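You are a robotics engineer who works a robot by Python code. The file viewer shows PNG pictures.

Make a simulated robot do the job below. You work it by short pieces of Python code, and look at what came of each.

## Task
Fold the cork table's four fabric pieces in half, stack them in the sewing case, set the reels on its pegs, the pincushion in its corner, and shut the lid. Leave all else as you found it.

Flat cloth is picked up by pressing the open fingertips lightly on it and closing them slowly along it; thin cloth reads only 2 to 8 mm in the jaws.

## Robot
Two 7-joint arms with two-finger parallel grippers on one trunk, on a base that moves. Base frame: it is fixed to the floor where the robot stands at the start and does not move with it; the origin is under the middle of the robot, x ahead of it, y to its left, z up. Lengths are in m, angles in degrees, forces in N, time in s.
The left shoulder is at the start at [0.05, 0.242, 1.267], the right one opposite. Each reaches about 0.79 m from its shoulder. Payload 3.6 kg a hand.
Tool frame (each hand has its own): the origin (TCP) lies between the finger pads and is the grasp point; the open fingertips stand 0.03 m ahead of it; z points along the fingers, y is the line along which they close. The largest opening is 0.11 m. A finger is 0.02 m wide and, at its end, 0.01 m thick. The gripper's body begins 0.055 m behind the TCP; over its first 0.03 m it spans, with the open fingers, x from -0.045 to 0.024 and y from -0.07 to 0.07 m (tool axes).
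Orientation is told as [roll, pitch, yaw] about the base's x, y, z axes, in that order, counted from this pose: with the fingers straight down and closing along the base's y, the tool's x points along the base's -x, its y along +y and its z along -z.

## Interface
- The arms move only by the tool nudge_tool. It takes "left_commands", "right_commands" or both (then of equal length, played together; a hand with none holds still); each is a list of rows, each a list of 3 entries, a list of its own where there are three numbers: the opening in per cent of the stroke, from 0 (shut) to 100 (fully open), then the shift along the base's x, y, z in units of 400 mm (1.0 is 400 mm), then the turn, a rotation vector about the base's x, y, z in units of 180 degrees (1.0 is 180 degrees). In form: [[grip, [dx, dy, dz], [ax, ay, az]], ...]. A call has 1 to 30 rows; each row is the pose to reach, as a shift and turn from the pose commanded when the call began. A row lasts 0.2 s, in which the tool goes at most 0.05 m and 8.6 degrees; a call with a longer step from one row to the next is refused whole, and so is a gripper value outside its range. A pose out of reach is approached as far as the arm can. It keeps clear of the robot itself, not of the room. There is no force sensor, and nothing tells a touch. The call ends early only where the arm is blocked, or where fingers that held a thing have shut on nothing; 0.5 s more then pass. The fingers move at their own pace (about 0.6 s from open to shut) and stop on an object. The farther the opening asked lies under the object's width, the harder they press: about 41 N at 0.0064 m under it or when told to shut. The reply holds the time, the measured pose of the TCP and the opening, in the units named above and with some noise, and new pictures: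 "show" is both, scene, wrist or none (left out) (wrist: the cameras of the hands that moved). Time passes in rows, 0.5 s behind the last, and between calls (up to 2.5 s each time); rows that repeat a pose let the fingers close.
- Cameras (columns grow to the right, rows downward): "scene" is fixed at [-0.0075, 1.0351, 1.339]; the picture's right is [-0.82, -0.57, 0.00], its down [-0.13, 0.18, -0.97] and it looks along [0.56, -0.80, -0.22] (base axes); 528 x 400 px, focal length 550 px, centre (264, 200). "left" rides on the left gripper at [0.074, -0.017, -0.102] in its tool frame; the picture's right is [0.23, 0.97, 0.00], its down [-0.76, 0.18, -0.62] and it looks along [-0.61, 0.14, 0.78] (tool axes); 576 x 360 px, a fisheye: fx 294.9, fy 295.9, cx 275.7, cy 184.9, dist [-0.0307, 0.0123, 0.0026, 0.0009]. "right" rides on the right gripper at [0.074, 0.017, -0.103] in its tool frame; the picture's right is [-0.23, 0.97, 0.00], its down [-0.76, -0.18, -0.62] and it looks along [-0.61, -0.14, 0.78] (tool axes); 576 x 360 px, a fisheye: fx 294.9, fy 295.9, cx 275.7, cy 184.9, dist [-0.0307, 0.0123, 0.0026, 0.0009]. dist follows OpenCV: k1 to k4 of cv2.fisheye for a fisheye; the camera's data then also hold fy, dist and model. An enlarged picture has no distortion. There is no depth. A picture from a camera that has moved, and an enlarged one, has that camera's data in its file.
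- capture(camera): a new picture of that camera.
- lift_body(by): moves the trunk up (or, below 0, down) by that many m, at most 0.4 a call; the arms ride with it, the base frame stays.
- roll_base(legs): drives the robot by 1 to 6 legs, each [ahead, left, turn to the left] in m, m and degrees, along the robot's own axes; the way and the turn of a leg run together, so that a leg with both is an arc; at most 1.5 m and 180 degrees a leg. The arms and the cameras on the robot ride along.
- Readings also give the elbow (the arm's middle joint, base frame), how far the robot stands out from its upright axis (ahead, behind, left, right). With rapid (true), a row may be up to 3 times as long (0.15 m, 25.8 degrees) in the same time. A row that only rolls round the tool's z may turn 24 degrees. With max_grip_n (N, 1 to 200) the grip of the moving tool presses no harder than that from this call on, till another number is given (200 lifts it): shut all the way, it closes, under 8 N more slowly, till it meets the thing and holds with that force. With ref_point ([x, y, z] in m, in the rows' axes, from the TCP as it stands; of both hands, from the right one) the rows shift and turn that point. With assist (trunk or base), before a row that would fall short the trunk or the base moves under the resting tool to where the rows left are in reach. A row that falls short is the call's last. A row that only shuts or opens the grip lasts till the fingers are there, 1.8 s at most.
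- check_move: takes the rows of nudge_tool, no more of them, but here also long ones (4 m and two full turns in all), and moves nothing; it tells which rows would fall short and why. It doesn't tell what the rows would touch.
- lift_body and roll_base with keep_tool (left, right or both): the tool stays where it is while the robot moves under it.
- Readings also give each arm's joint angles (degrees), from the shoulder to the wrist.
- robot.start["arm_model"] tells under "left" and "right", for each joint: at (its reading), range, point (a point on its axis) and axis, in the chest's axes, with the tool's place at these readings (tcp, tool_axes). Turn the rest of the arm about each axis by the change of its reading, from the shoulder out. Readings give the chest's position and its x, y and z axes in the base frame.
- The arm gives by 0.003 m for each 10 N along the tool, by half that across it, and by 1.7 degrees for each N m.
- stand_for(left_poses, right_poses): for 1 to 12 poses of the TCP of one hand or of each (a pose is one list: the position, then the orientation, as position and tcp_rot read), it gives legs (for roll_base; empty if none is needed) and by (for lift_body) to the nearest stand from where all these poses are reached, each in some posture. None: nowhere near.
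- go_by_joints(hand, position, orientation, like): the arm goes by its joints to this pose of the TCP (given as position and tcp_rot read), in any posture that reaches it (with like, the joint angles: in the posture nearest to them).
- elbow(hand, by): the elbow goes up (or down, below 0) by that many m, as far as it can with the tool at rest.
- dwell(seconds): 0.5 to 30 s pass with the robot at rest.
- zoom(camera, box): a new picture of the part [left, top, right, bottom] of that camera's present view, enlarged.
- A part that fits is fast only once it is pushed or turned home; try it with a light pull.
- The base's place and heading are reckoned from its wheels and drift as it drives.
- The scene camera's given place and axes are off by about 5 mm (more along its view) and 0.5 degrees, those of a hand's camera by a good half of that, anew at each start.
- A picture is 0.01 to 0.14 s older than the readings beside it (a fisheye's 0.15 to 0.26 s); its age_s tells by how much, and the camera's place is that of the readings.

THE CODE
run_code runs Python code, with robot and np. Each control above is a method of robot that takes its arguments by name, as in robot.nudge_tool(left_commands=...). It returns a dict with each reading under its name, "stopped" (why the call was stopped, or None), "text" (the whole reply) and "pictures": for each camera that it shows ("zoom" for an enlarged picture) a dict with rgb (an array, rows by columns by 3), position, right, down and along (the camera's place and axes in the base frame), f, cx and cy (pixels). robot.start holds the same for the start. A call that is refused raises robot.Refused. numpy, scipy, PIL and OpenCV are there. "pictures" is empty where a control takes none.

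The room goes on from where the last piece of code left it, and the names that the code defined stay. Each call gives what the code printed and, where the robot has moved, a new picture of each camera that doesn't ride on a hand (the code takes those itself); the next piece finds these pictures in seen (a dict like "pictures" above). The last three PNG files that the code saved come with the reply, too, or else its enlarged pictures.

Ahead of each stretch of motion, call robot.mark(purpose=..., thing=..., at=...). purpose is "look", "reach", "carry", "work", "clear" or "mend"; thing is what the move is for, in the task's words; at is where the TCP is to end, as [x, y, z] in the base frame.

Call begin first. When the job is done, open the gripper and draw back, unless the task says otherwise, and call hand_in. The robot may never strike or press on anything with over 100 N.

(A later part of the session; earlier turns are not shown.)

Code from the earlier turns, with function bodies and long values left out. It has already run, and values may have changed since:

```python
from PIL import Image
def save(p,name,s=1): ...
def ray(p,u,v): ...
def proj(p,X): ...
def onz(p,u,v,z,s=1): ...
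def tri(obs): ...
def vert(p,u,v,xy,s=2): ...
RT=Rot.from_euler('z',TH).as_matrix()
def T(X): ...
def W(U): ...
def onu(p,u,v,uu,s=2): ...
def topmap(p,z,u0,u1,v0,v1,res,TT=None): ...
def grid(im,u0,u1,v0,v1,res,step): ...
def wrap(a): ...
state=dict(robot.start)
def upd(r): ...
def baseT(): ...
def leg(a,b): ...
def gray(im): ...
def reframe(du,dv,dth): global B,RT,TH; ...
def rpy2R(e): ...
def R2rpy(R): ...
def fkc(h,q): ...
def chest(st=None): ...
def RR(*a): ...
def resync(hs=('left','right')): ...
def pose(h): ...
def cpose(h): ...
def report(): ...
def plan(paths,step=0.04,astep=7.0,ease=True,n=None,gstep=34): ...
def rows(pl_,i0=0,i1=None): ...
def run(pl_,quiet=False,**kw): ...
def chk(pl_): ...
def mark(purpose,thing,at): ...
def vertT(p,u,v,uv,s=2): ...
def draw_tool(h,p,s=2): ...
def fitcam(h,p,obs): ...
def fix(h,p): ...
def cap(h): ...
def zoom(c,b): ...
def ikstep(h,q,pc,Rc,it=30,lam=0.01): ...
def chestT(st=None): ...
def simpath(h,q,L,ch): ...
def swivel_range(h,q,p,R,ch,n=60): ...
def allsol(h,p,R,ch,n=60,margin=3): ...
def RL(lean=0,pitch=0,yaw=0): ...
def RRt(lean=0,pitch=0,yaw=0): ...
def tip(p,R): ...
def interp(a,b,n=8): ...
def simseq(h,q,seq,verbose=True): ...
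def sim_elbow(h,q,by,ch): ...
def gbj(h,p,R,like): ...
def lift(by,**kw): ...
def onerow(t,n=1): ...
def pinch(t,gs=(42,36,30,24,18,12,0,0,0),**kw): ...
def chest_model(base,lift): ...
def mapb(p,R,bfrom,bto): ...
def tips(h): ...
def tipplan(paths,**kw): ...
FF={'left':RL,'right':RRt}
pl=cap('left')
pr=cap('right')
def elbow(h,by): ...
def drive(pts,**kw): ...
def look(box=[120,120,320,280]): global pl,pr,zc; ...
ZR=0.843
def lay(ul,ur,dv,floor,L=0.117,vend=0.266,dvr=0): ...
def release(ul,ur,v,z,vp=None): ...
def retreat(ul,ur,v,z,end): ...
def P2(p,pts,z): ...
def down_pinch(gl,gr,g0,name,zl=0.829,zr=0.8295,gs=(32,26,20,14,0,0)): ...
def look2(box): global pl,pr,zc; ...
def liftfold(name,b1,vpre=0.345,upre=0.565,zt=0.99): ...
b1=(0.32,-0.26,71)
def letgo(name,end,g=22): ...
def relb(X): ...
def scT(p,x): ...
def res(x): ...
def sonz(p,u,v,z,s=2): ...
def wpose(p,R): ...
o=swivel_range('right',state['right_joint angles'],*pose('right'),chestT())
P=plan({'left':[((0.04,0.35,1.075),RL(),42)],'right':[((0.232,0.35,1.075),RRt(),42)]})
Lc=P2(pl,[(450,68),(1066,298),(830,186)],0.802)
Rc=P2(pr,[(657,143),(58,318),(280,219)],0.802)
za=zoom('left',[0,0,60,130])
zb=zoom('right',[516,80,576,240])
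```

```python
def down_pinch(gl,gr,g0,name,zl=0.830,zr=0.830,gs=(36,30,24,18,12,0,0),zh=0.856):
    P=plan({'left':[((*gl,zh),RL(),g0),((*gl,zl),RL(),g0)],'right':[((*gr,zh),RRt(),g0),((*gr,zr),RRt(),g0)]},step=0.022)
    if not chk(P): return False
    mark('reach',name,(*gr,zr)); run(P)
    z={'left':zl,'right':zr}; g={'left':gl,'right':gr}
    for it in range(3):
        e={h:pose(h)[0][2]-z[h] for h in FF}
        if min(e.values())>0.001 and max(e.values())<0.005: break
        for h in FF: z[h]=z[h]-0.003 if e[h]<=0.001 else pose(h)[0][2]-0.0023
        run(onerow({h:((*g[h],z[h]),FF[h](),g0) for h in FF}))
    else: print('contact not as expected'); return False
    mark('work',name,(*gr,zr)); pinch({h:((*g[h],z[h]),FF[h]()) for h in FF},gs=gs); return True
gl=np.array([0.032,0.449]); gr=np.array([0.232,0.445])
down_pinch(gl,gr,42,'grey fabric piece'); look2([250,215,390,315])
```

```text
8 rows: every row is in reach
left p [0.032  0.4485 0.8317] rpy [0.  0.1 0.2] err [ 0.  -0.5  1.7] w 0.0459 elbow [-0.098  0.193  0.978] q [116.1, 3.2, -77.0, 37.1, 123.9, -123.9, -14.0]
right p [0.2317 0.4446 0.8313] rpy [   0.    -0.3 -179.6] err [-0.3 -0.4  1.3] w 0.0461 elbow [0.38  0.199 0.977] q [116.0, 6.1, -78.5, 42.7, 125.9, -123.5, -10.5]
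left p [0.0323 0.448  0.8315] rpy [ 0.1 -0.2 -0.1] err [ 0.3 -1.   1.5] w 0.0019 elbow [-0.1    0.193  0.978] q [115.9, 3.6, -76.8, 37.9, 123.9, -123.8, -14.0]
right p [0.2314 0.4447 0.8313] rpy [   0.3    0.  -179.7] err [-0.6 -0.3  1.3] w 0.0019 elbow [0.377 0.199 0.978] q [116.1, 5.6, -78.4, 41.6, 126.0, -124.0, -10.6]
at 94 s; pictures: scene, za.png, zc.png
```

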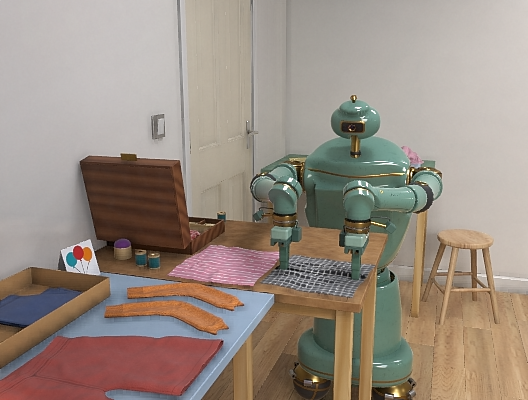

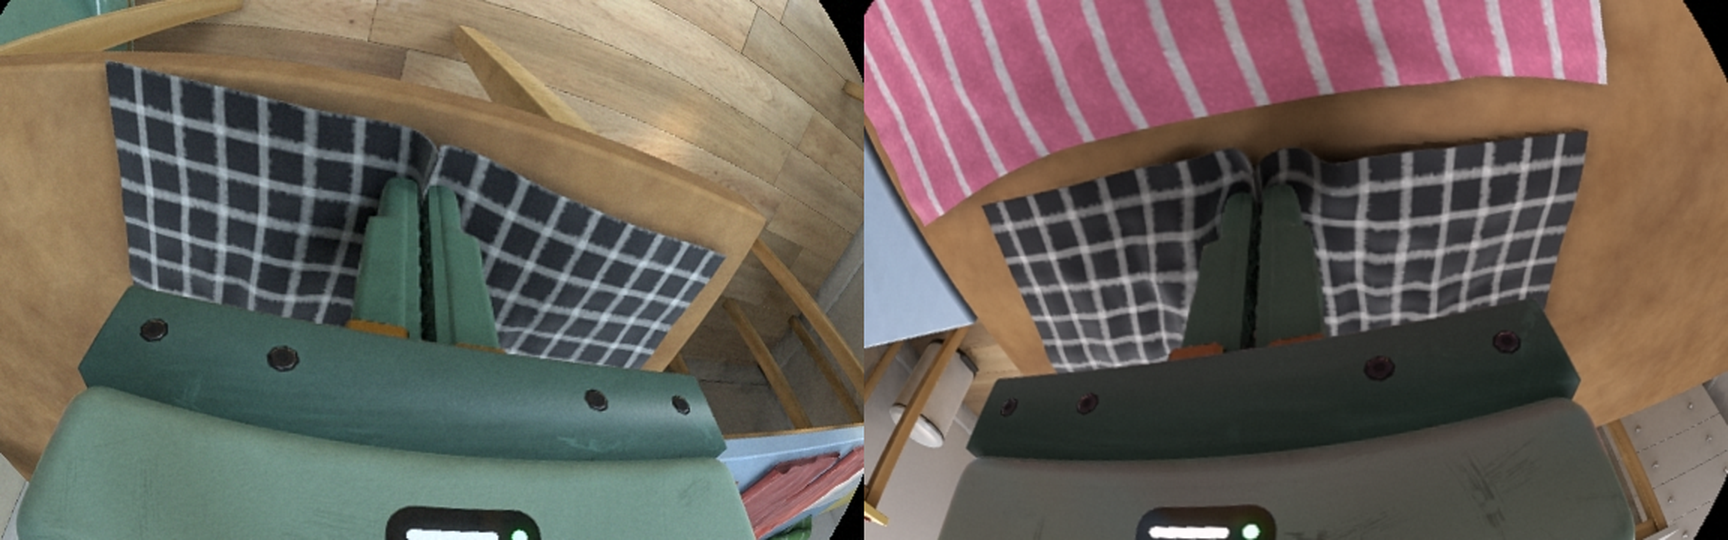

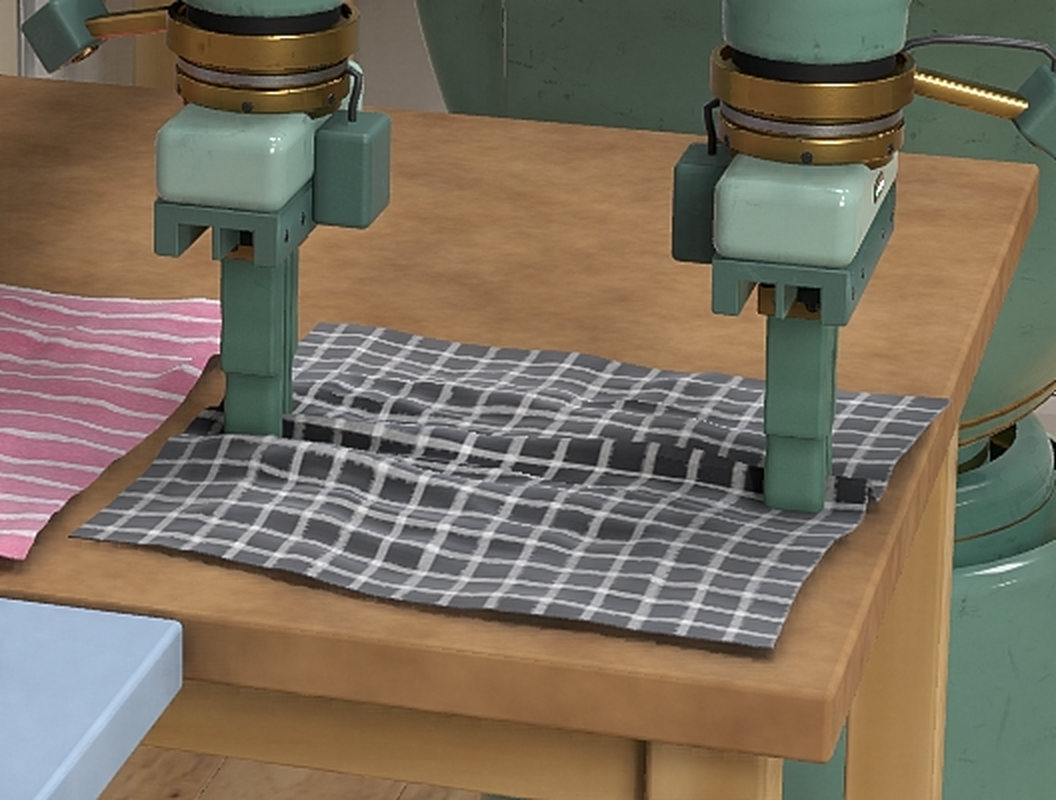

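```python
ok=liftfold('grey fabric piece',b1)
if ok:
    mark('carry','grey fabric piece',(0.755,0.33,1.013)); lift(0.2,keep_tool='both')
look2([220,130,420,300])
```

```text
left [0.163  0.3697 0.99  ] [-124, -125, -123, -121, -118, -114, -112, -109, -107, -105, -105] [ 131.   13.  -74.   89.  109. -105.   32.] [-0.1517  0.1736  1.0589]
right [0.3514 0.4371 0.99  ] [-124, -126, -128, -129, -130, -130, -130, -130, -130, -130, -129] [ 131.   31.  -77.   86.  112. -130.   -8.] [0.5122 0.1558 1.0475]
11 rows: every row is in reach
left p [0.1567 0.3521 1.0133] rpy [ 32.4 -21.6   6.5] err [ 1.1 -0.4 -0.2] w 0.0017 elbow [-0.152  0.173  1.06 ] q [131.6, 13.2, -74.3, 89.4, 109.4, -104.7, 32.3]
right p [0.3424 0.4198 1.0135] rpy [ -32.    21.1 -173. ] err [-1.6 -0.2 -0. ] w 0.0019 elbow [0.512 0.157 1.046] q [130.6, 30.9, -76.2, 86.0, 112.5, -130.8, -8.0]
stopped None {}
left p [0.158  0.3519 1.013 ] rpy [ 32.2 -21.9   6.5] err [ 2.4 -0.7 -0.5] w 0.0017 elbow [-0.144  0.105  1.144] q [95.3, 12.1, -84.1, 80.6, 80.0, -79.2, 17.5]
right p [0.343  0.4197 1.0124] rpy [ -32.1   21.4 -173. ] err [-1.  -0.3 -1.1] w 0.0019 elbow [0.49  0.095 1.148] q [95.8, 26.4, -83.7, 73.6, 79.0, -97.2, -24.4]
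chest [ 0.1386 -0.2195  1.1671] pitch 9.601816118925779 base [ 0.1363 -0.2825 90.7   ] [-0.281, 0.482]
at 101 s; pictures: scene, za.png, zc.png
```

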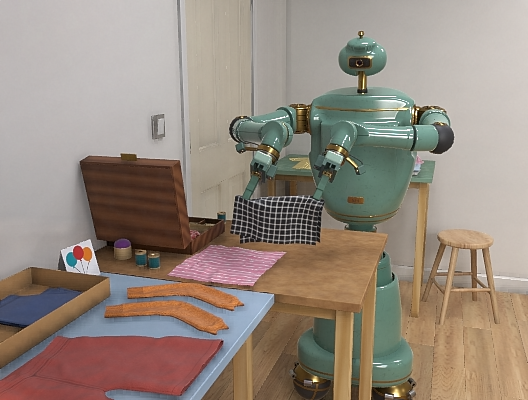

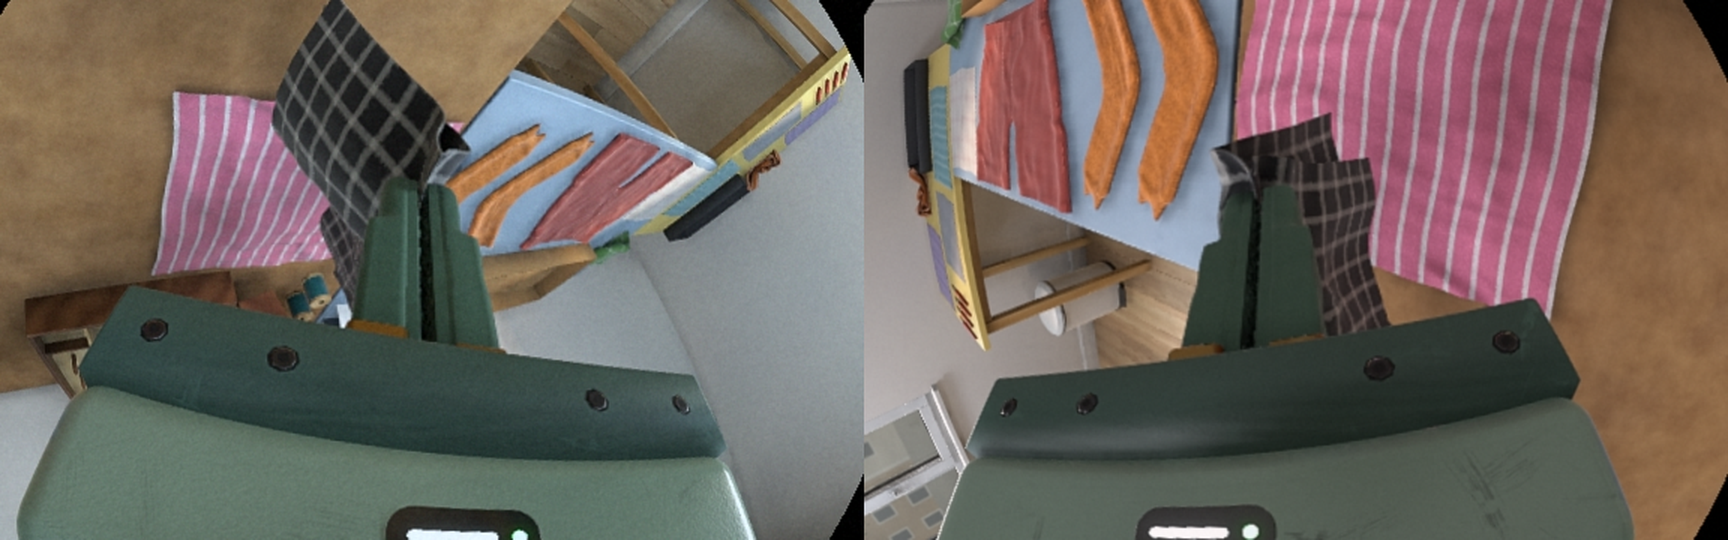

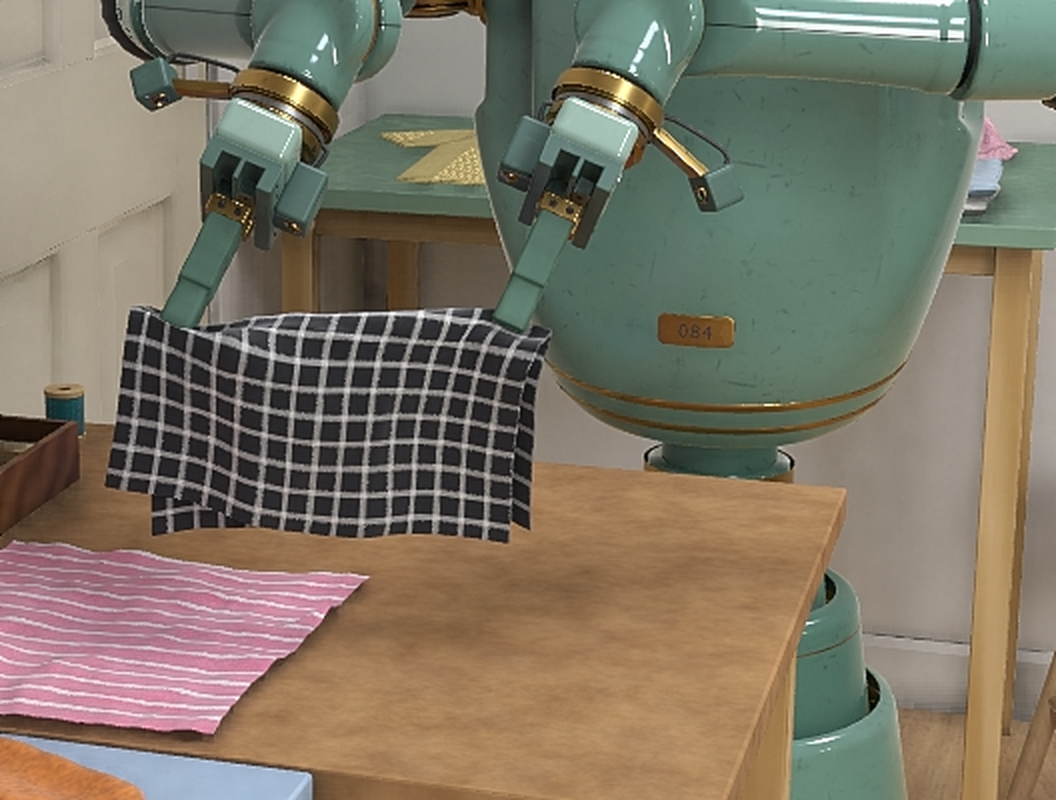

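```python
elbow('right',-0.125)
print(mapb(tips('right'),np.eye(3),baseT(),(0.20,-0.335,83))[0])
drive([(0.20,-0.335,83),b1]); look([120,120,320,280]); print(tips('left'),tips('right'))
```

```text
stopped None {}
left p [0.158  0.3518 1.0136] rpy [ 32.3 -21.8   6.5] err [ 2.3 -0.8  0.1] w 0.0017 elbow [-0.144  0.105  1.144] q [95.2, 12.1, -84.1, 80.5, 79.9, -79.1, 17.4]
right p [0.3436 0.4194 1.0129] rpy [ -32.1   21.3 -173.2] err [-0.4 -0.6 -0.6] w 0.0019 elbow [0.406 0.082 1.026] q [68.3, 7.9, -27.2, 73.3, 44.4, -119.5, -44.0]
[0.5089 0.3486 0.9892]
[[-0.0489, -0.0664, -7.7], [0.1003, -0.1002, -12.0]] stopped None {} base [ 0.3209 -0.2596 70.8   ]
left p [0.5533 0.3303 1.0129] rpy [ 32.2 -21.7 -13.3] err [0. 0. 0.] w 0.0017 elbow [0.185 0.201 1.144] q [95.2, 12.1, -84.0, 80.4, 80.0, -79.2, 17.3]
right p [0.7511 0.3302 1.0127] rpy [-32.   21.5 167. ] err [0. 0. 0.] w 0.0019 elbow [ 0.695 -0.009  1.026] q [68.5, 8.0, -27.6, 73.2, 44.4, -119.4, -44.1]
[0.5661 0.3437 0.9893] [0.7638 0.3436 0.989 ]
at 106 s; pictures: scene, l.png, r.png, zc.png
```

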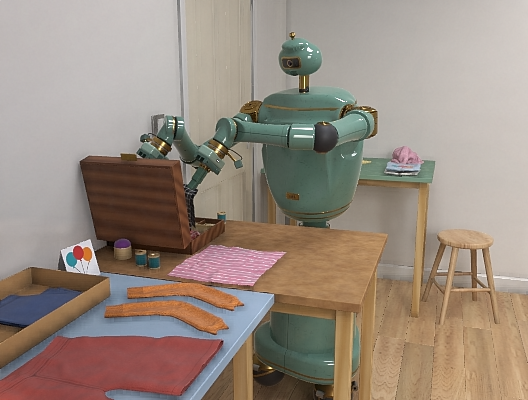

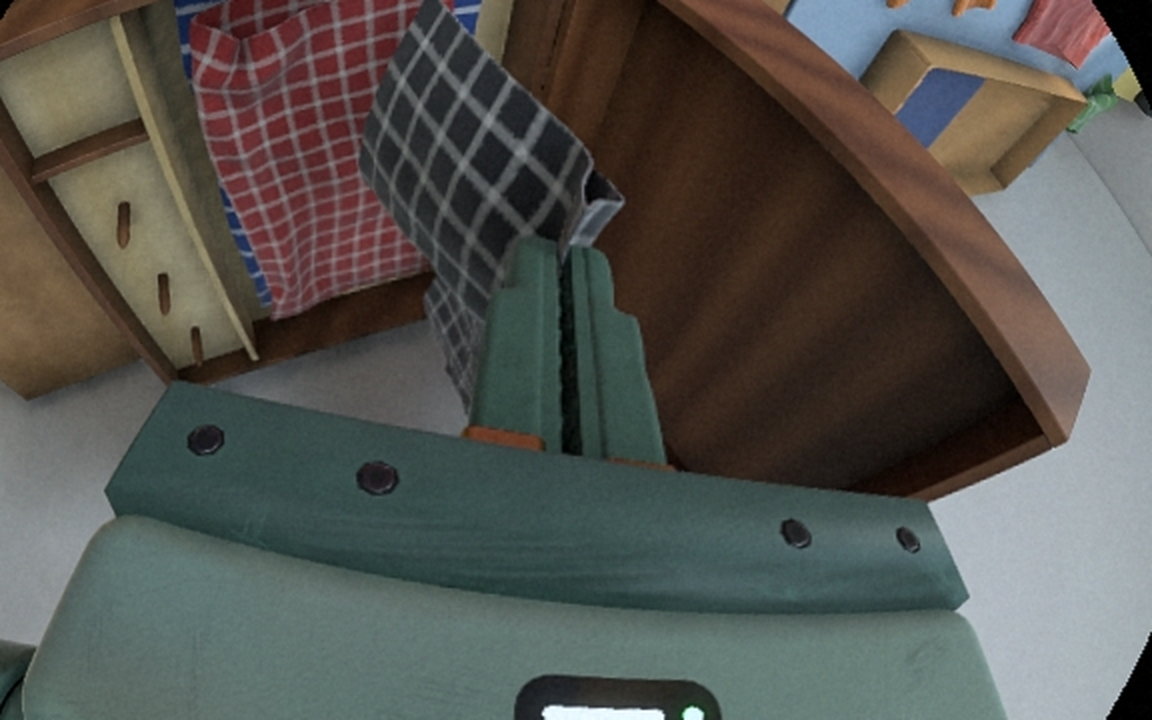

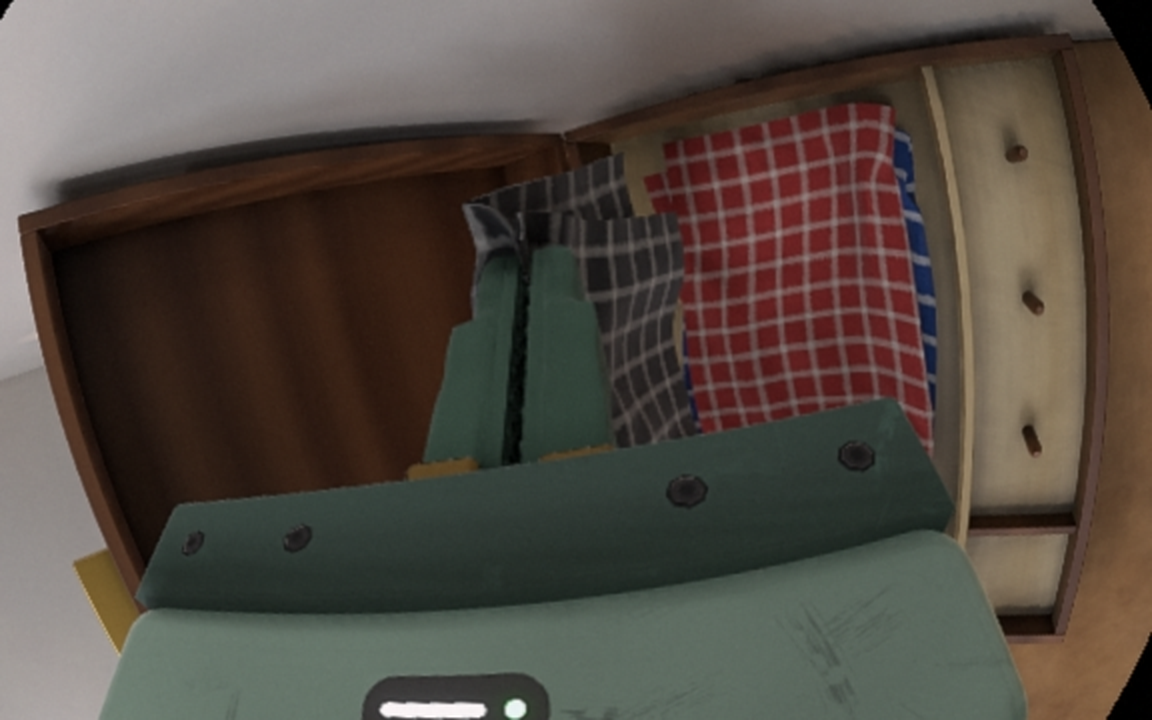

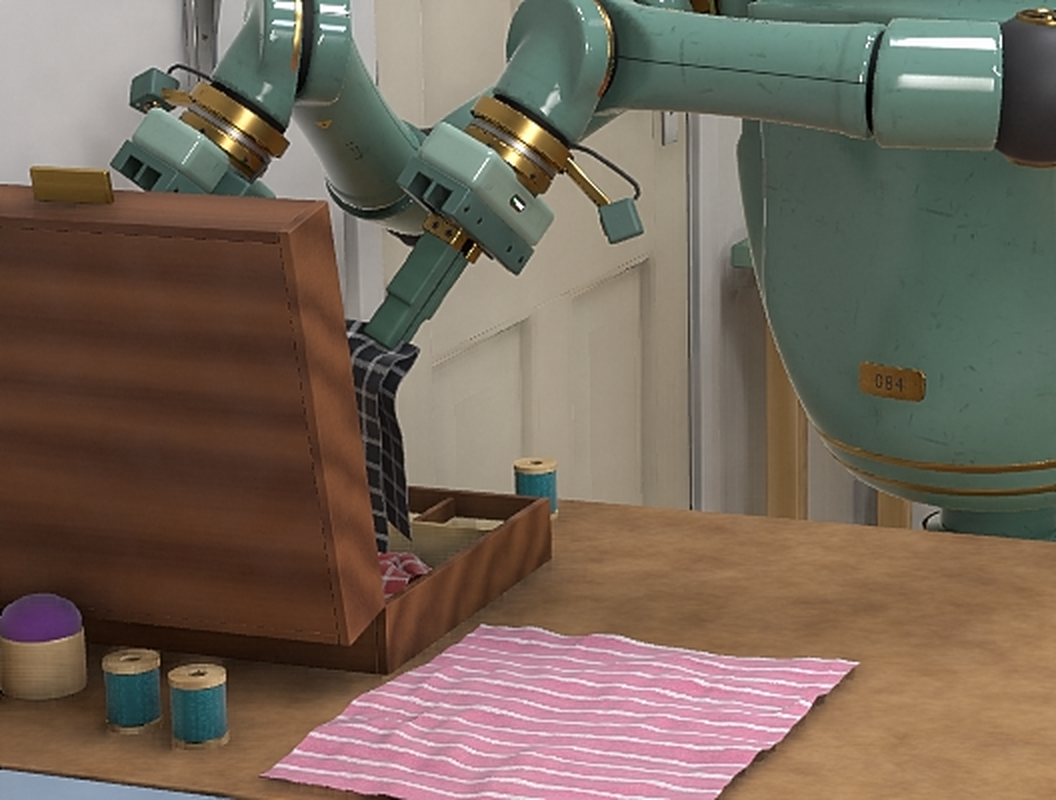

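```python
c=P2(pr,[(1071,34),(1063,641),(564,133)],ZR); print(c); off=(c-np.array([[0.8379,0.1527],[0.5433,0.1495],[0.8379,0.4068]])).mean(0); print(off)
print(P2(pl,[(124,247),(165,314)],0.853)); X,e=tri([(pl,424,298,2),(pr,678,213,2)]); print(T(X),e, P2(pr,[(623,154)],0.88),P2(pl,[(430,-8)],0.865))
P=lay(0.590+off[0],0.788+off[0],off[1],0.816,L=0.122,vend=0.255)
if chk(P):
    mark('carry','grey fabric piece',P['right'][-1][0]); run(P); look([130,150,290,280])
```

```text
[[0.8305 0.1589]
 [0.5336 0.1545]
 [0.8282 0.4169]]
[-0.0089  0.0071]
[[0.6577 0.1925]
 [0.7224 0.1919]]
[0.774  0.3527 0.8635] [0.0007, 0.0007] [[0.804  0.3664]] [[0.5513 0.3448]]
elbow u max 0.719 [-116, -110, -105, -98, -94, -96, -98, -100, -102, -104, -106, -107, -109, -110, -111, -112]
16 rows: every row is in reach
left p [0.5674 0.2512 0.8593] rpy [ 24.2 -23.2  -9.9] err [-1.  -0.7  0.1] w 0.0017 elbow [0.2   0.178 1.057] q [79.5, 8.2, -90.3, 82.0, 65.6, -72.1, 26.9]
right p [0.765  0.2516 0.8602] rpy [-24.1  23.1 170.4] err [-1.5 -0.3  1. ] w 0.0019 elbow [ 0.716 -0.092  0.944] q [48.2, 17.1, -30.7, 84.2, 42.0, -112.5, -44.4]
at 110 s; pictures: scene, l.png, r.png, zc.png
```

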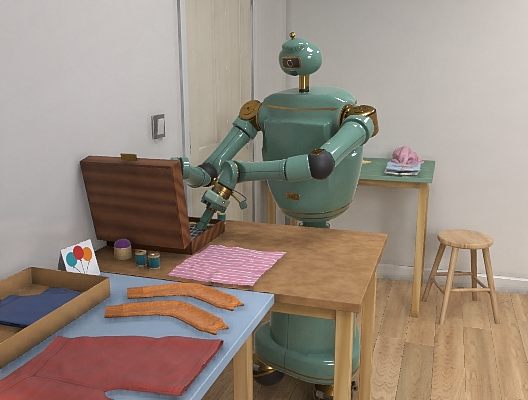

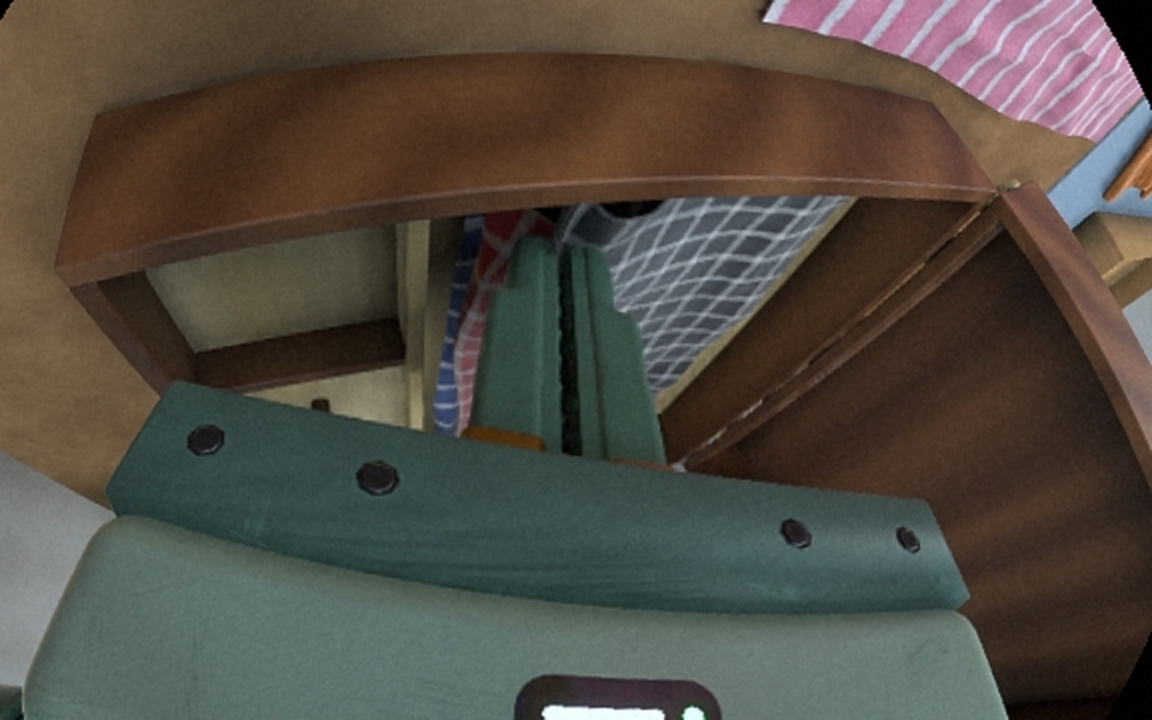

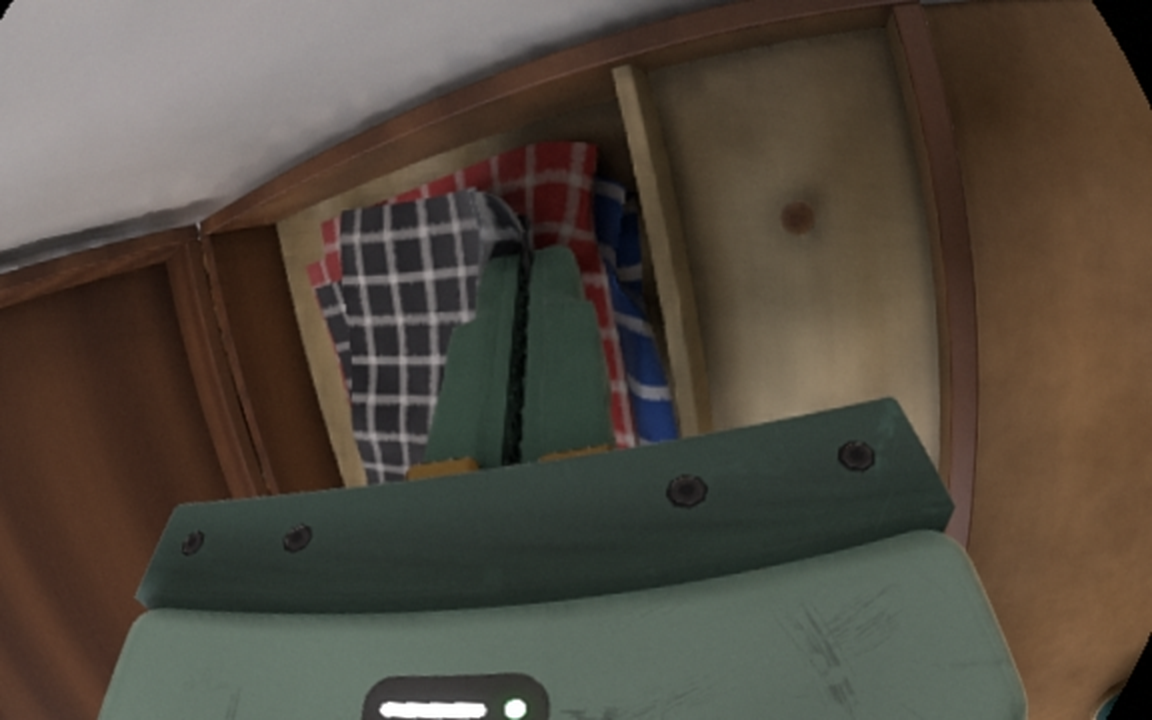

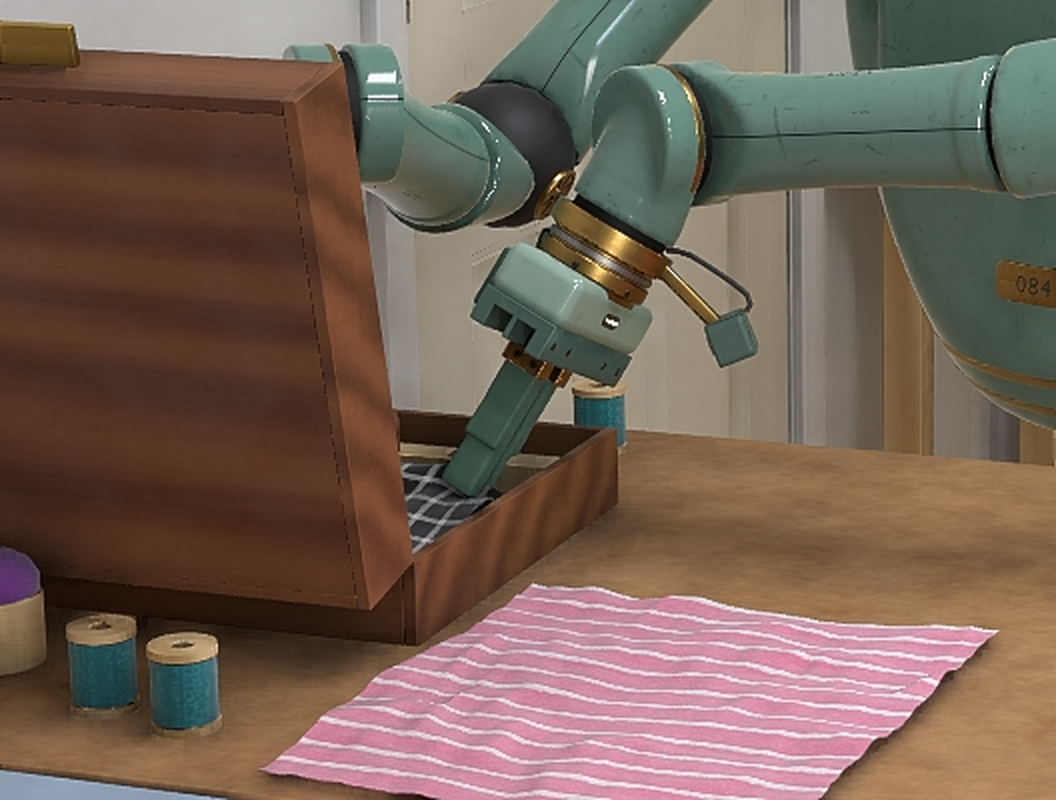

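```python
letgo('grey fabric piece',{'left':[((0.50,0.28,0.92),RL(15,13),28),((0.39,0.352,0.87),RL(),28)],'right':[((0.72,0.28,0.93),RRt(21,24),35),((0.68,0.30,0.96),RRt(17,25),42)]})
za=zoom('right',[150,0,450,200]); a=(0.52,0.86,0.13,0.43,0.0004)
Image.fromarray(grid(topmap(za,0.82,*a),*a,0.05)).save('m.png'); pl=cap('left'); save(pl,'l.png',2)
zb=zoom('left',[100,0,576,200]); a=(0.2,0.6,0.25,0.65,0.0005); Image.fromarray(grid(topmap(zb,0.802,*a),*a,0.05)).save('m2.png')
```

```text
elbow u max 0.714 [-116, -123, -129, -133, -135, -137, -138, -139, -139, -138]
10 rows: every row is in reach
left p [0.3889 0.3512 0.9005] rpy [ 0.1 -0.2  0.2] err [-1.1 -0.8  0.5] w 0.0308 elbow [0.14  0.204 1.115] q [89.6, 20.3, -86.8, 66.4, 114.1, -103.8, 8.0]
right p [0.6713 0.2879 0.9866] rpy [-25.8  15.5 172.9] err [0.1 0.  0.6] w 0.0457 elbow [ 0.645 -0.02   0.98 ] q [58.4, -0.5, -21.2, 86.8, 52.4, -139.4, -34.6]
at 115 s; pictures: scene, m.png, l.png, m2.png
```

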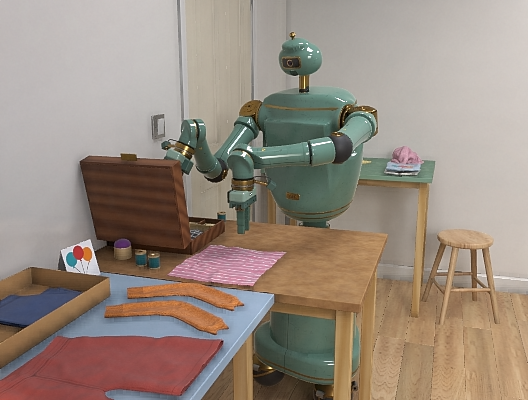

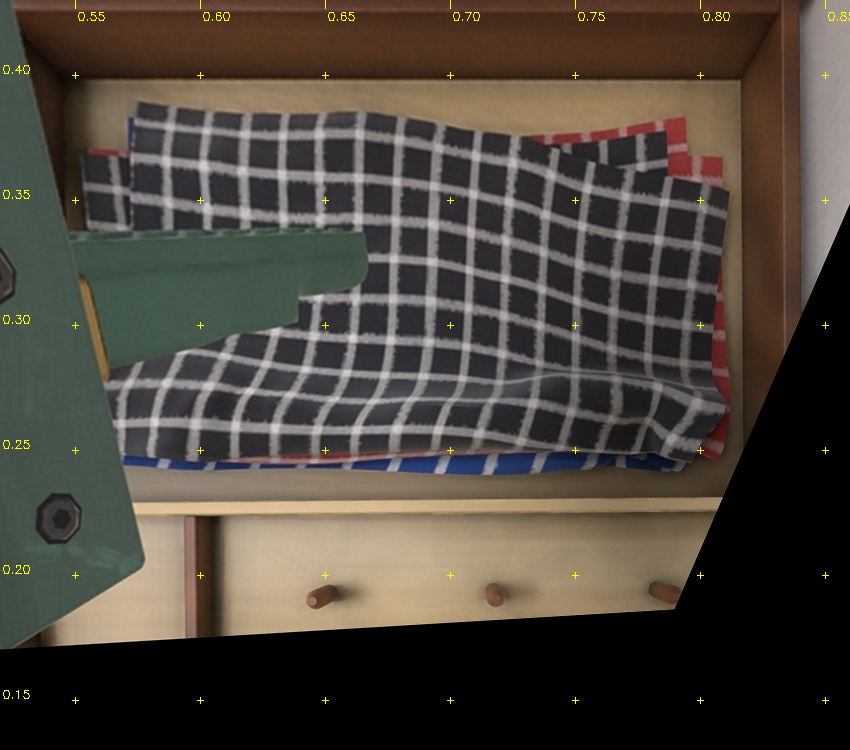

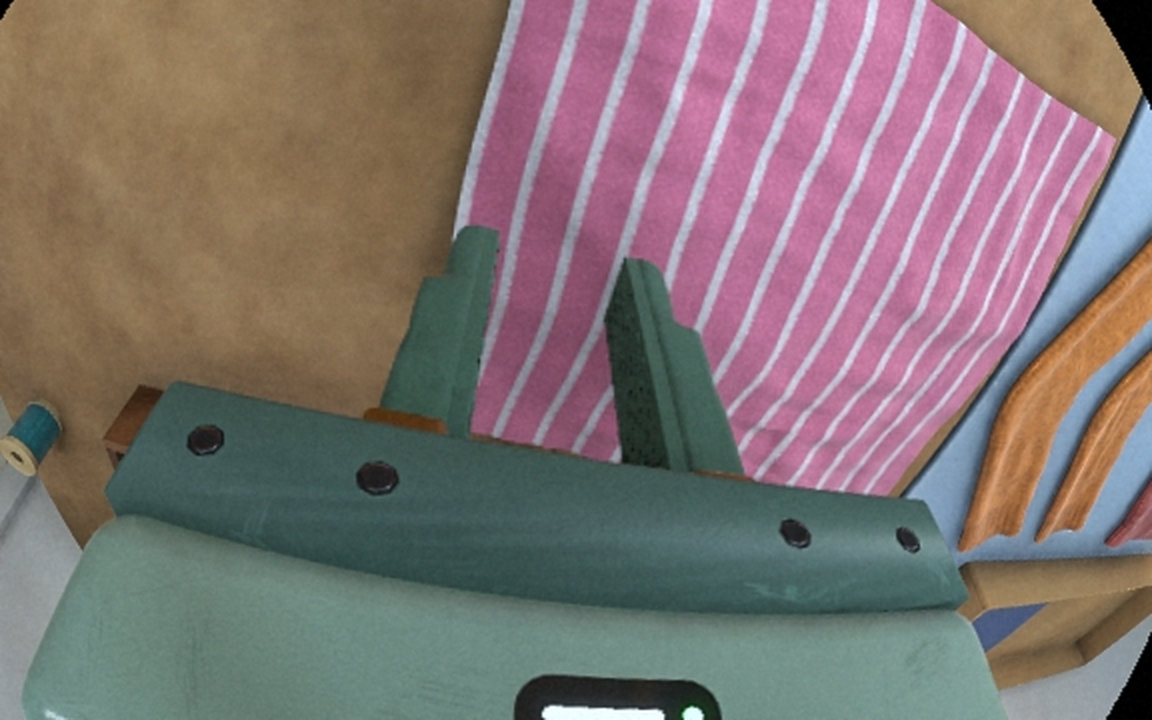

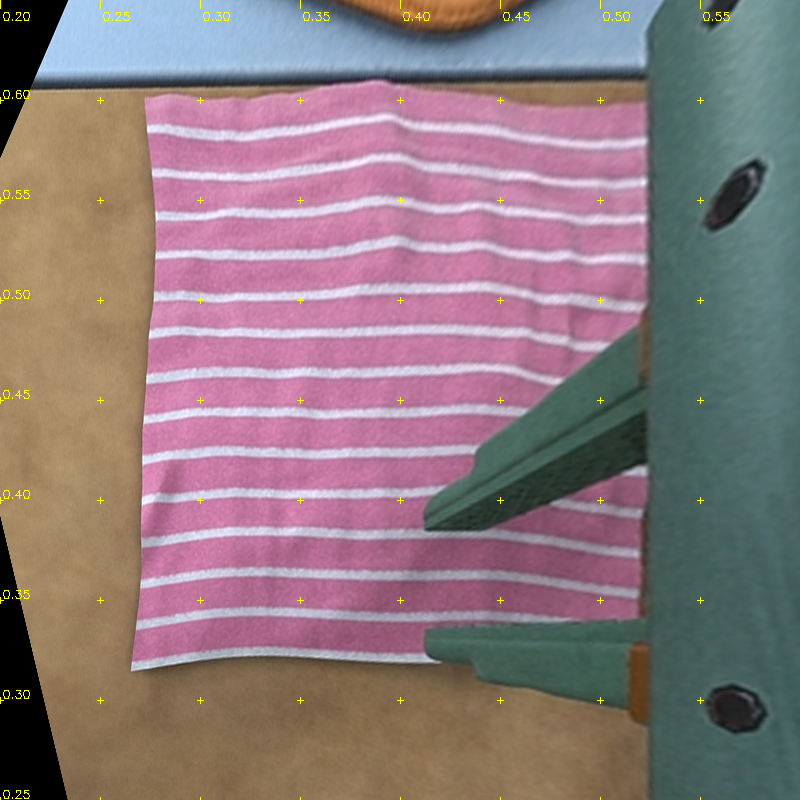

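```python
def camat(h,p,R):
    q=cap(h); c=np.array(state[h+'_position']); Rc=rpy2R(state[h+'_tcp_rot']); M=RT@R@Rc.T
    q['position']=W(p)+M@(q['position']-c)
    for k in('right','down','along'): q[k]=M@q[k]
    return q
for n,pl_,pr_,a,b in [('blue',(0.3006,0.1508,0.831),(0.5003,0.1467,0.8317),[(106,83),(716,250)],[(1569-864,114),(985-864,228)]),
   ('red',(0.0373,0.1553,0.8318),(0.2357,0.1507,0.8319),[(109,56),(711,238)],[(1590-864,135),(982-864,215)]),
   ('gray',(0.0323,0.448,0.8315),(0.2314,0.4447,0.8313),[(107,62),(725,257)],[(1587-864,131),(985-864,205)])]:
    for h,p,pts in [('left',pl_,a),('right',pr_,b)]:
        q=camat(h,p,FF[h]()); print(n,h,[(T(onz(q,u,v,0.802,1.5))-p)[:2].round(4) for u,v in pts])
zb=zoom('right',[200,0,400,130]); save(zb,'zb.png',2)
```

```text
blue left [array([-0.0303, -0.1178]), array([-0.0155,  0.1308])]
blue right [array([ 0.0204, -0.1157]), array([0.025 , 0.1156])]
red left [array([-0.0401, -0.1168]), array([-0.0197,  0.1245])]
red right [array([ 0.0112, -0.127 ]), array([0.0308, 0.1134])]
gray left [array([-0.0379, -0.1175]), array([-0.0135,  0.1395])]
gray right [array([ 0.0132, -0.1248]), array([0.0346, 0.1083])]
at 115 s; pictures: zb.png
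```

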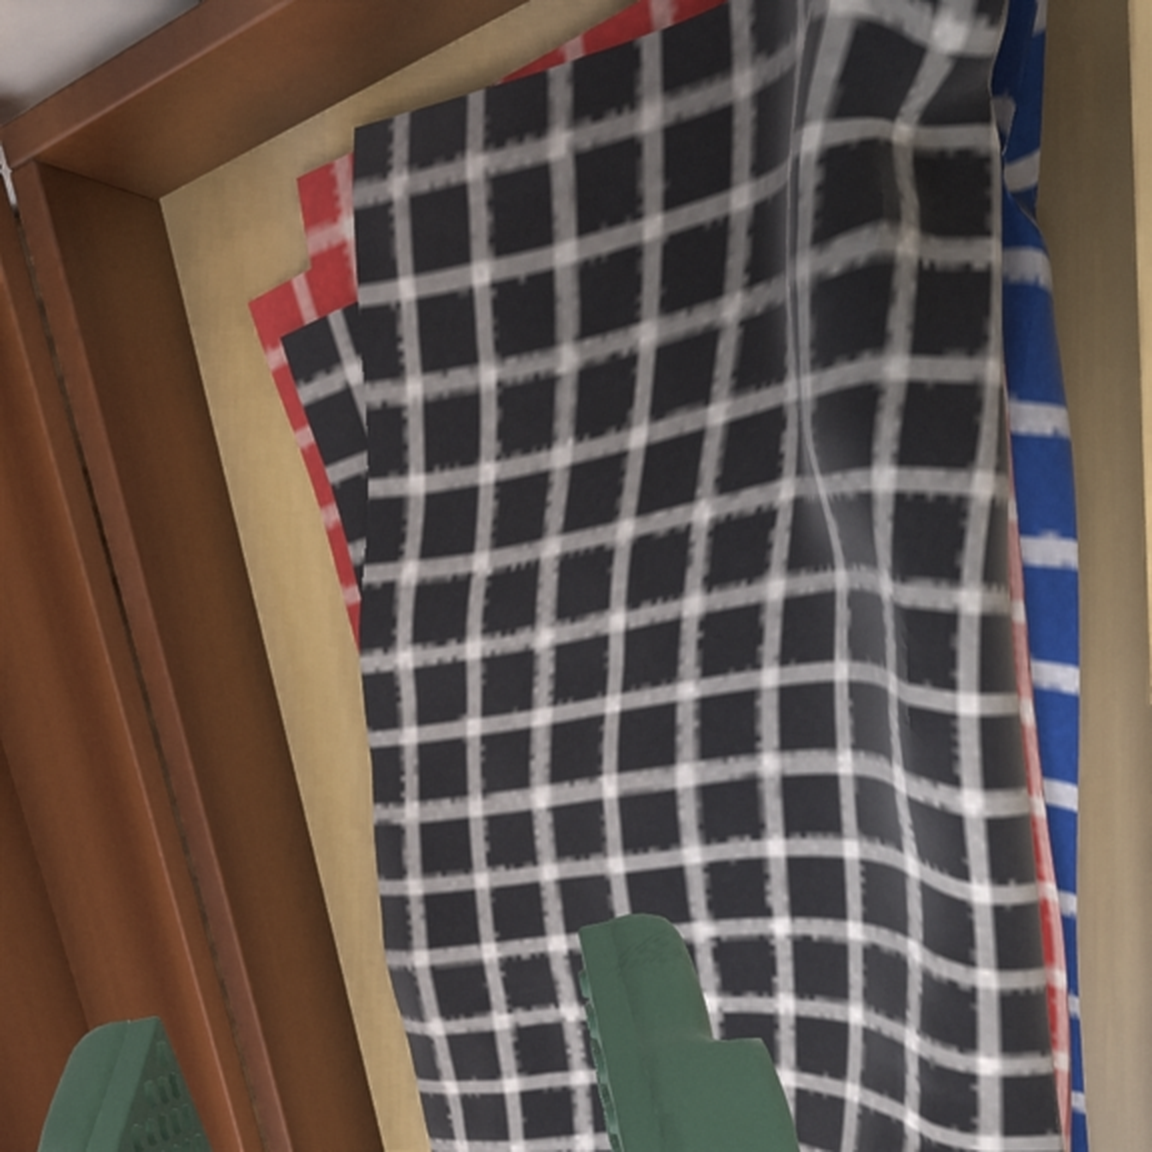

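```python
mark('reach','pink fabric piece',(0.395,0.356,0.829))
P=plan({'left':[((0.395,0.356,0.85),RL(),28),((0.395,0.356,0.829),RL(),28)]},step=0.022)
if chk(P): run(P)
e=pose('left')[0][2]-0.829; print(e)
if 0.0008<e<0.005:
    mark('work','pink fabric piece',(0.383,0.146,0.829))
    P=plan({'left':[((0.383,0.146,0.829),RL(),28)]},step=0.022)
    if chk(P): run(P)
look2([170,170,330,290])
```

```text
5 rows: every row is in reach
left p [0.395  0.3552 0.832 ] rpy [-0.1 -0.2  0.1] err [ 0.  -0.8  3. ] w 0.0308 elbow [0.16  0.193 1.077] q [82.5, 15.9, -86.3, 57.1, 106.0, -96.1, 0.2]
right p [0.6712 0.2876 0.9869] rpy [-25.9  15.5 172.9] err [-0.  -0.2  0.9] w 0.0457 elbow [ 0.645 -0.02   0.98 ] q [58.4, -0.5, -21.2, 86.8, 52.4, -139.4, -34.6]
0.0029999999999998916
12 rows: every row is in reach
left p [0.3835 0.1483 0.8325] rpy [ 0.4 -0.4  0.2] err [0.5 2.3 3.5] w 0.0299 elbow [0.103 0.197 1.081] q [83.9, 26.4, -99.1, 110.4, 99.5, -95.8, 45.3]
right p [0.6713 0.288  0.9865] rpy [-25.8  15.5 172.9] err [0.  0.2 0.5] w 0.0457 elbow [ 0.648 -0.021  0.981] q [58.7, 0.2, -22.0, 86.9, 53.5, -139.5, -33.7]
at 119 s; pictures: scene, za.png, zc.png
```

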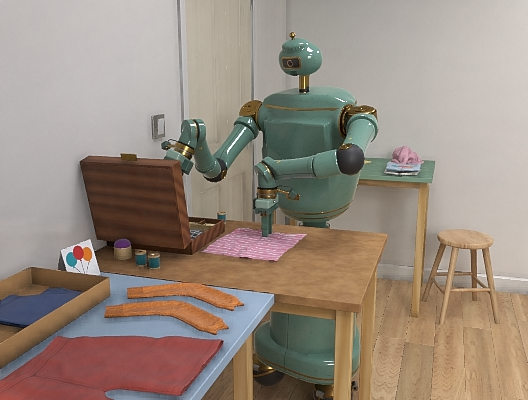

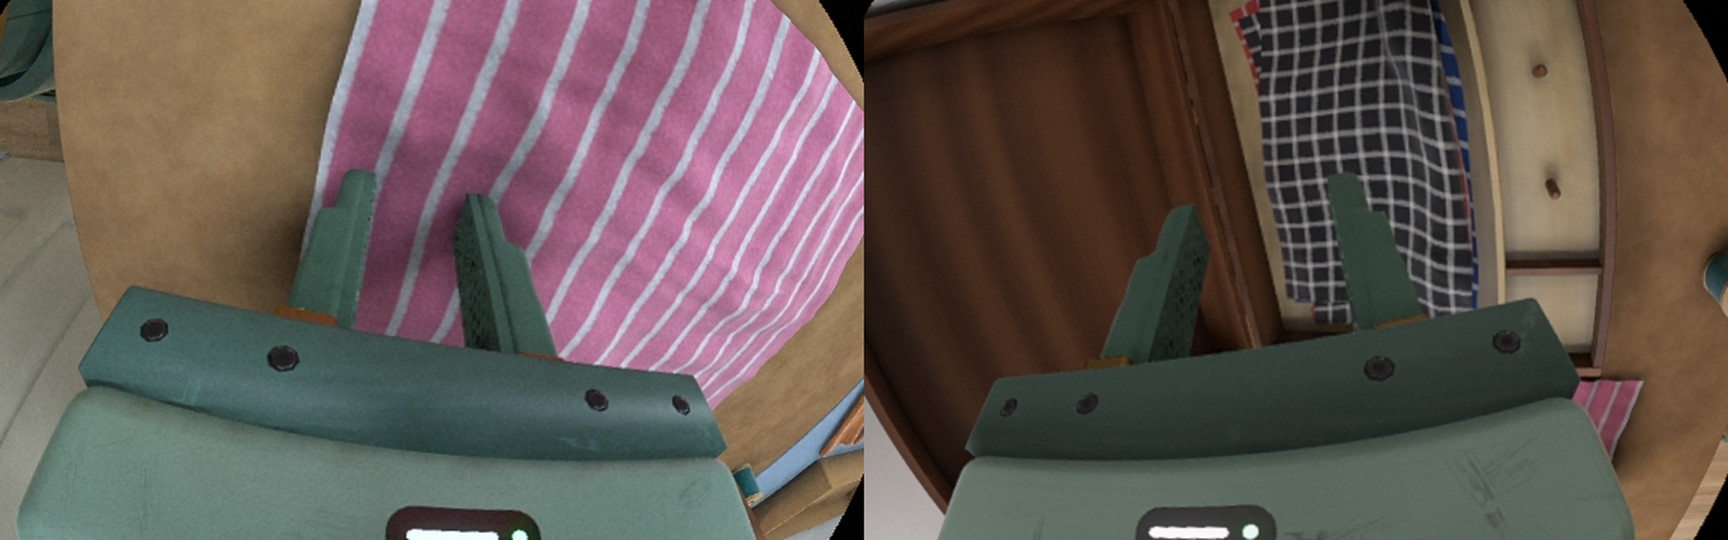

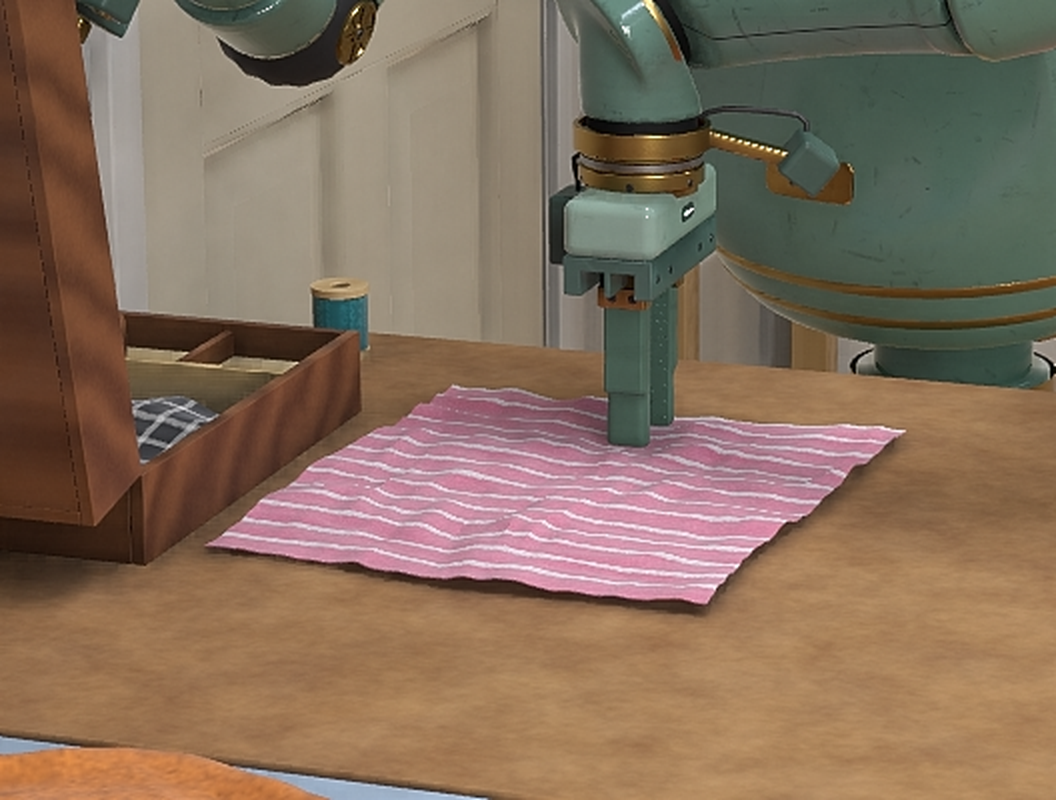

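```python
ch=chestT(); 
P=tipplan({'left':[((0.37,0.16,0.835),RL(),34),((0.285,0.25,0.865),RL(),42)],'right':[((0.58,0.275,0.93),RRt(8,14),42),((0.482,0.243,0.865),RRt(),42)]},step=0.03)
for by in (0.03,0.05,0.07,0.09):
    q,e=sim_elbow('right',np.array(state['right_joint angles']),by,ch); o=simpath('right',q,P['right'],ch)
    print(by,e.round(3),[int(a[0][5]) for a in o],[int(a[0][1]) for a in o],o[-1][2].round(3),max(a[1] for a in o).round(4))
chk(P)
```

```text
0.03 [ 0.708 -0.025  1.012] [-137, -142, -147, -150, -153, -155, -155, -154, -153, -152] [10, 7, 5, 2, 0, -1, -3, -5, -7, -8] [ 0.597 -0.005  0.989] 0.0002
0.05 [ 0.738 -0.027  1.041] [-129, -133, -136, -137, -139, -139, -139, -138, -137, -137] [17, 14, 12, 10, 8, 6, 3, 1, 0, -1] [0.635 0.007 1.017] 0.0001
0.07 [ 0.746 -0.027  1.052] [-127, -129, -132, -133, -134, -135, -135, -134, -133, -133] [18, 16, 14, 12, 10, 7, 5, 2, 1, 0] [0.643 0.01  1.027] 0.0001
0.09 [ 0.76  -0.028  1.075] [-121, -123, -125, -126, -127, -127, -127, -126, -126, -125] [21, 19, 17, 15, 12, 10, 7, 5, 3, 2] [0.656 0.015 1.046] 0.0001
10 rows: right hand would fall short: row 7, 8, 9, 10 (row 7: joint 2, 6 at its end (1 is at the shoulder); short by 0.008 m and 1.0 degrees; another posture of the arm reaches the last pose; with assist the robot looks for a place from which the rows are in reach)
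at 119 s; pictures: scene
```

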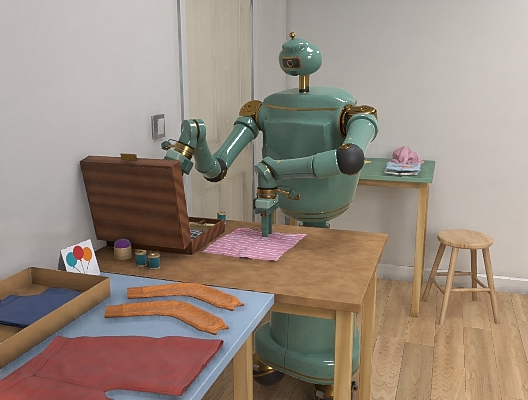

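```python
mark('reach','pink fabric piece',(0.482,0.243,0.895))
elbow('right',0.047)
P=tipplan({'left':[((0.37,0.16,0.835),RL(),34),((0.285,0.25,0.865),RL(),42)],'right':[((0.61,0.28,0.945),RRt(11,17),42),((0.482,0.243,0.865),RRt(),42)]},step=0.03)
if chk(P): run(P); look([170,150,350,290])
```

```text
stopped None {}
left p [0.3835 0.1479 0.8324] rpy [ 0.3 -0.3  0.2] err [0.5 1.9 3.4] w 0.0299 elbow [0.103 0.197 1.081] q [83.9, 26.4, -99.1, 110.3, 99.6, -95.8, 45.2]
right p [0.6713 0.2876 0.9868] rpy [-25.9  15.7 172.8] err [ 0.1 -0.3  0.8] w 0.0457 elbow [ 0.726 -0.026  1.028] q [69.2, 16.0, -45.4, 86.9, 73.9, -131.3, -18.7]
10 rows: every row is in reach
left p [0.2845 0.249  0.8959] rpy [-0.1 -0.2  0.1] err [-0.5 -1.   0.9] w 0.0469 elbow [0.005 0.185 1.127] q [90.7, 45.6, -93.4, 108.6, 111.6, -99.4, 23.6]
right p [0.4817 0.2426 0.8955] rpy [  0.    0.2 179.9] err [-0.3 -0.4  0.5] w 0.0457 elbow [0.634 0.007 1.018] q [68.3, -1.4, -56.1, 71.8, 99.7, -137.7, -0.2]
at 122 s; pictures: scene, l.png, r.png, zc.png
```

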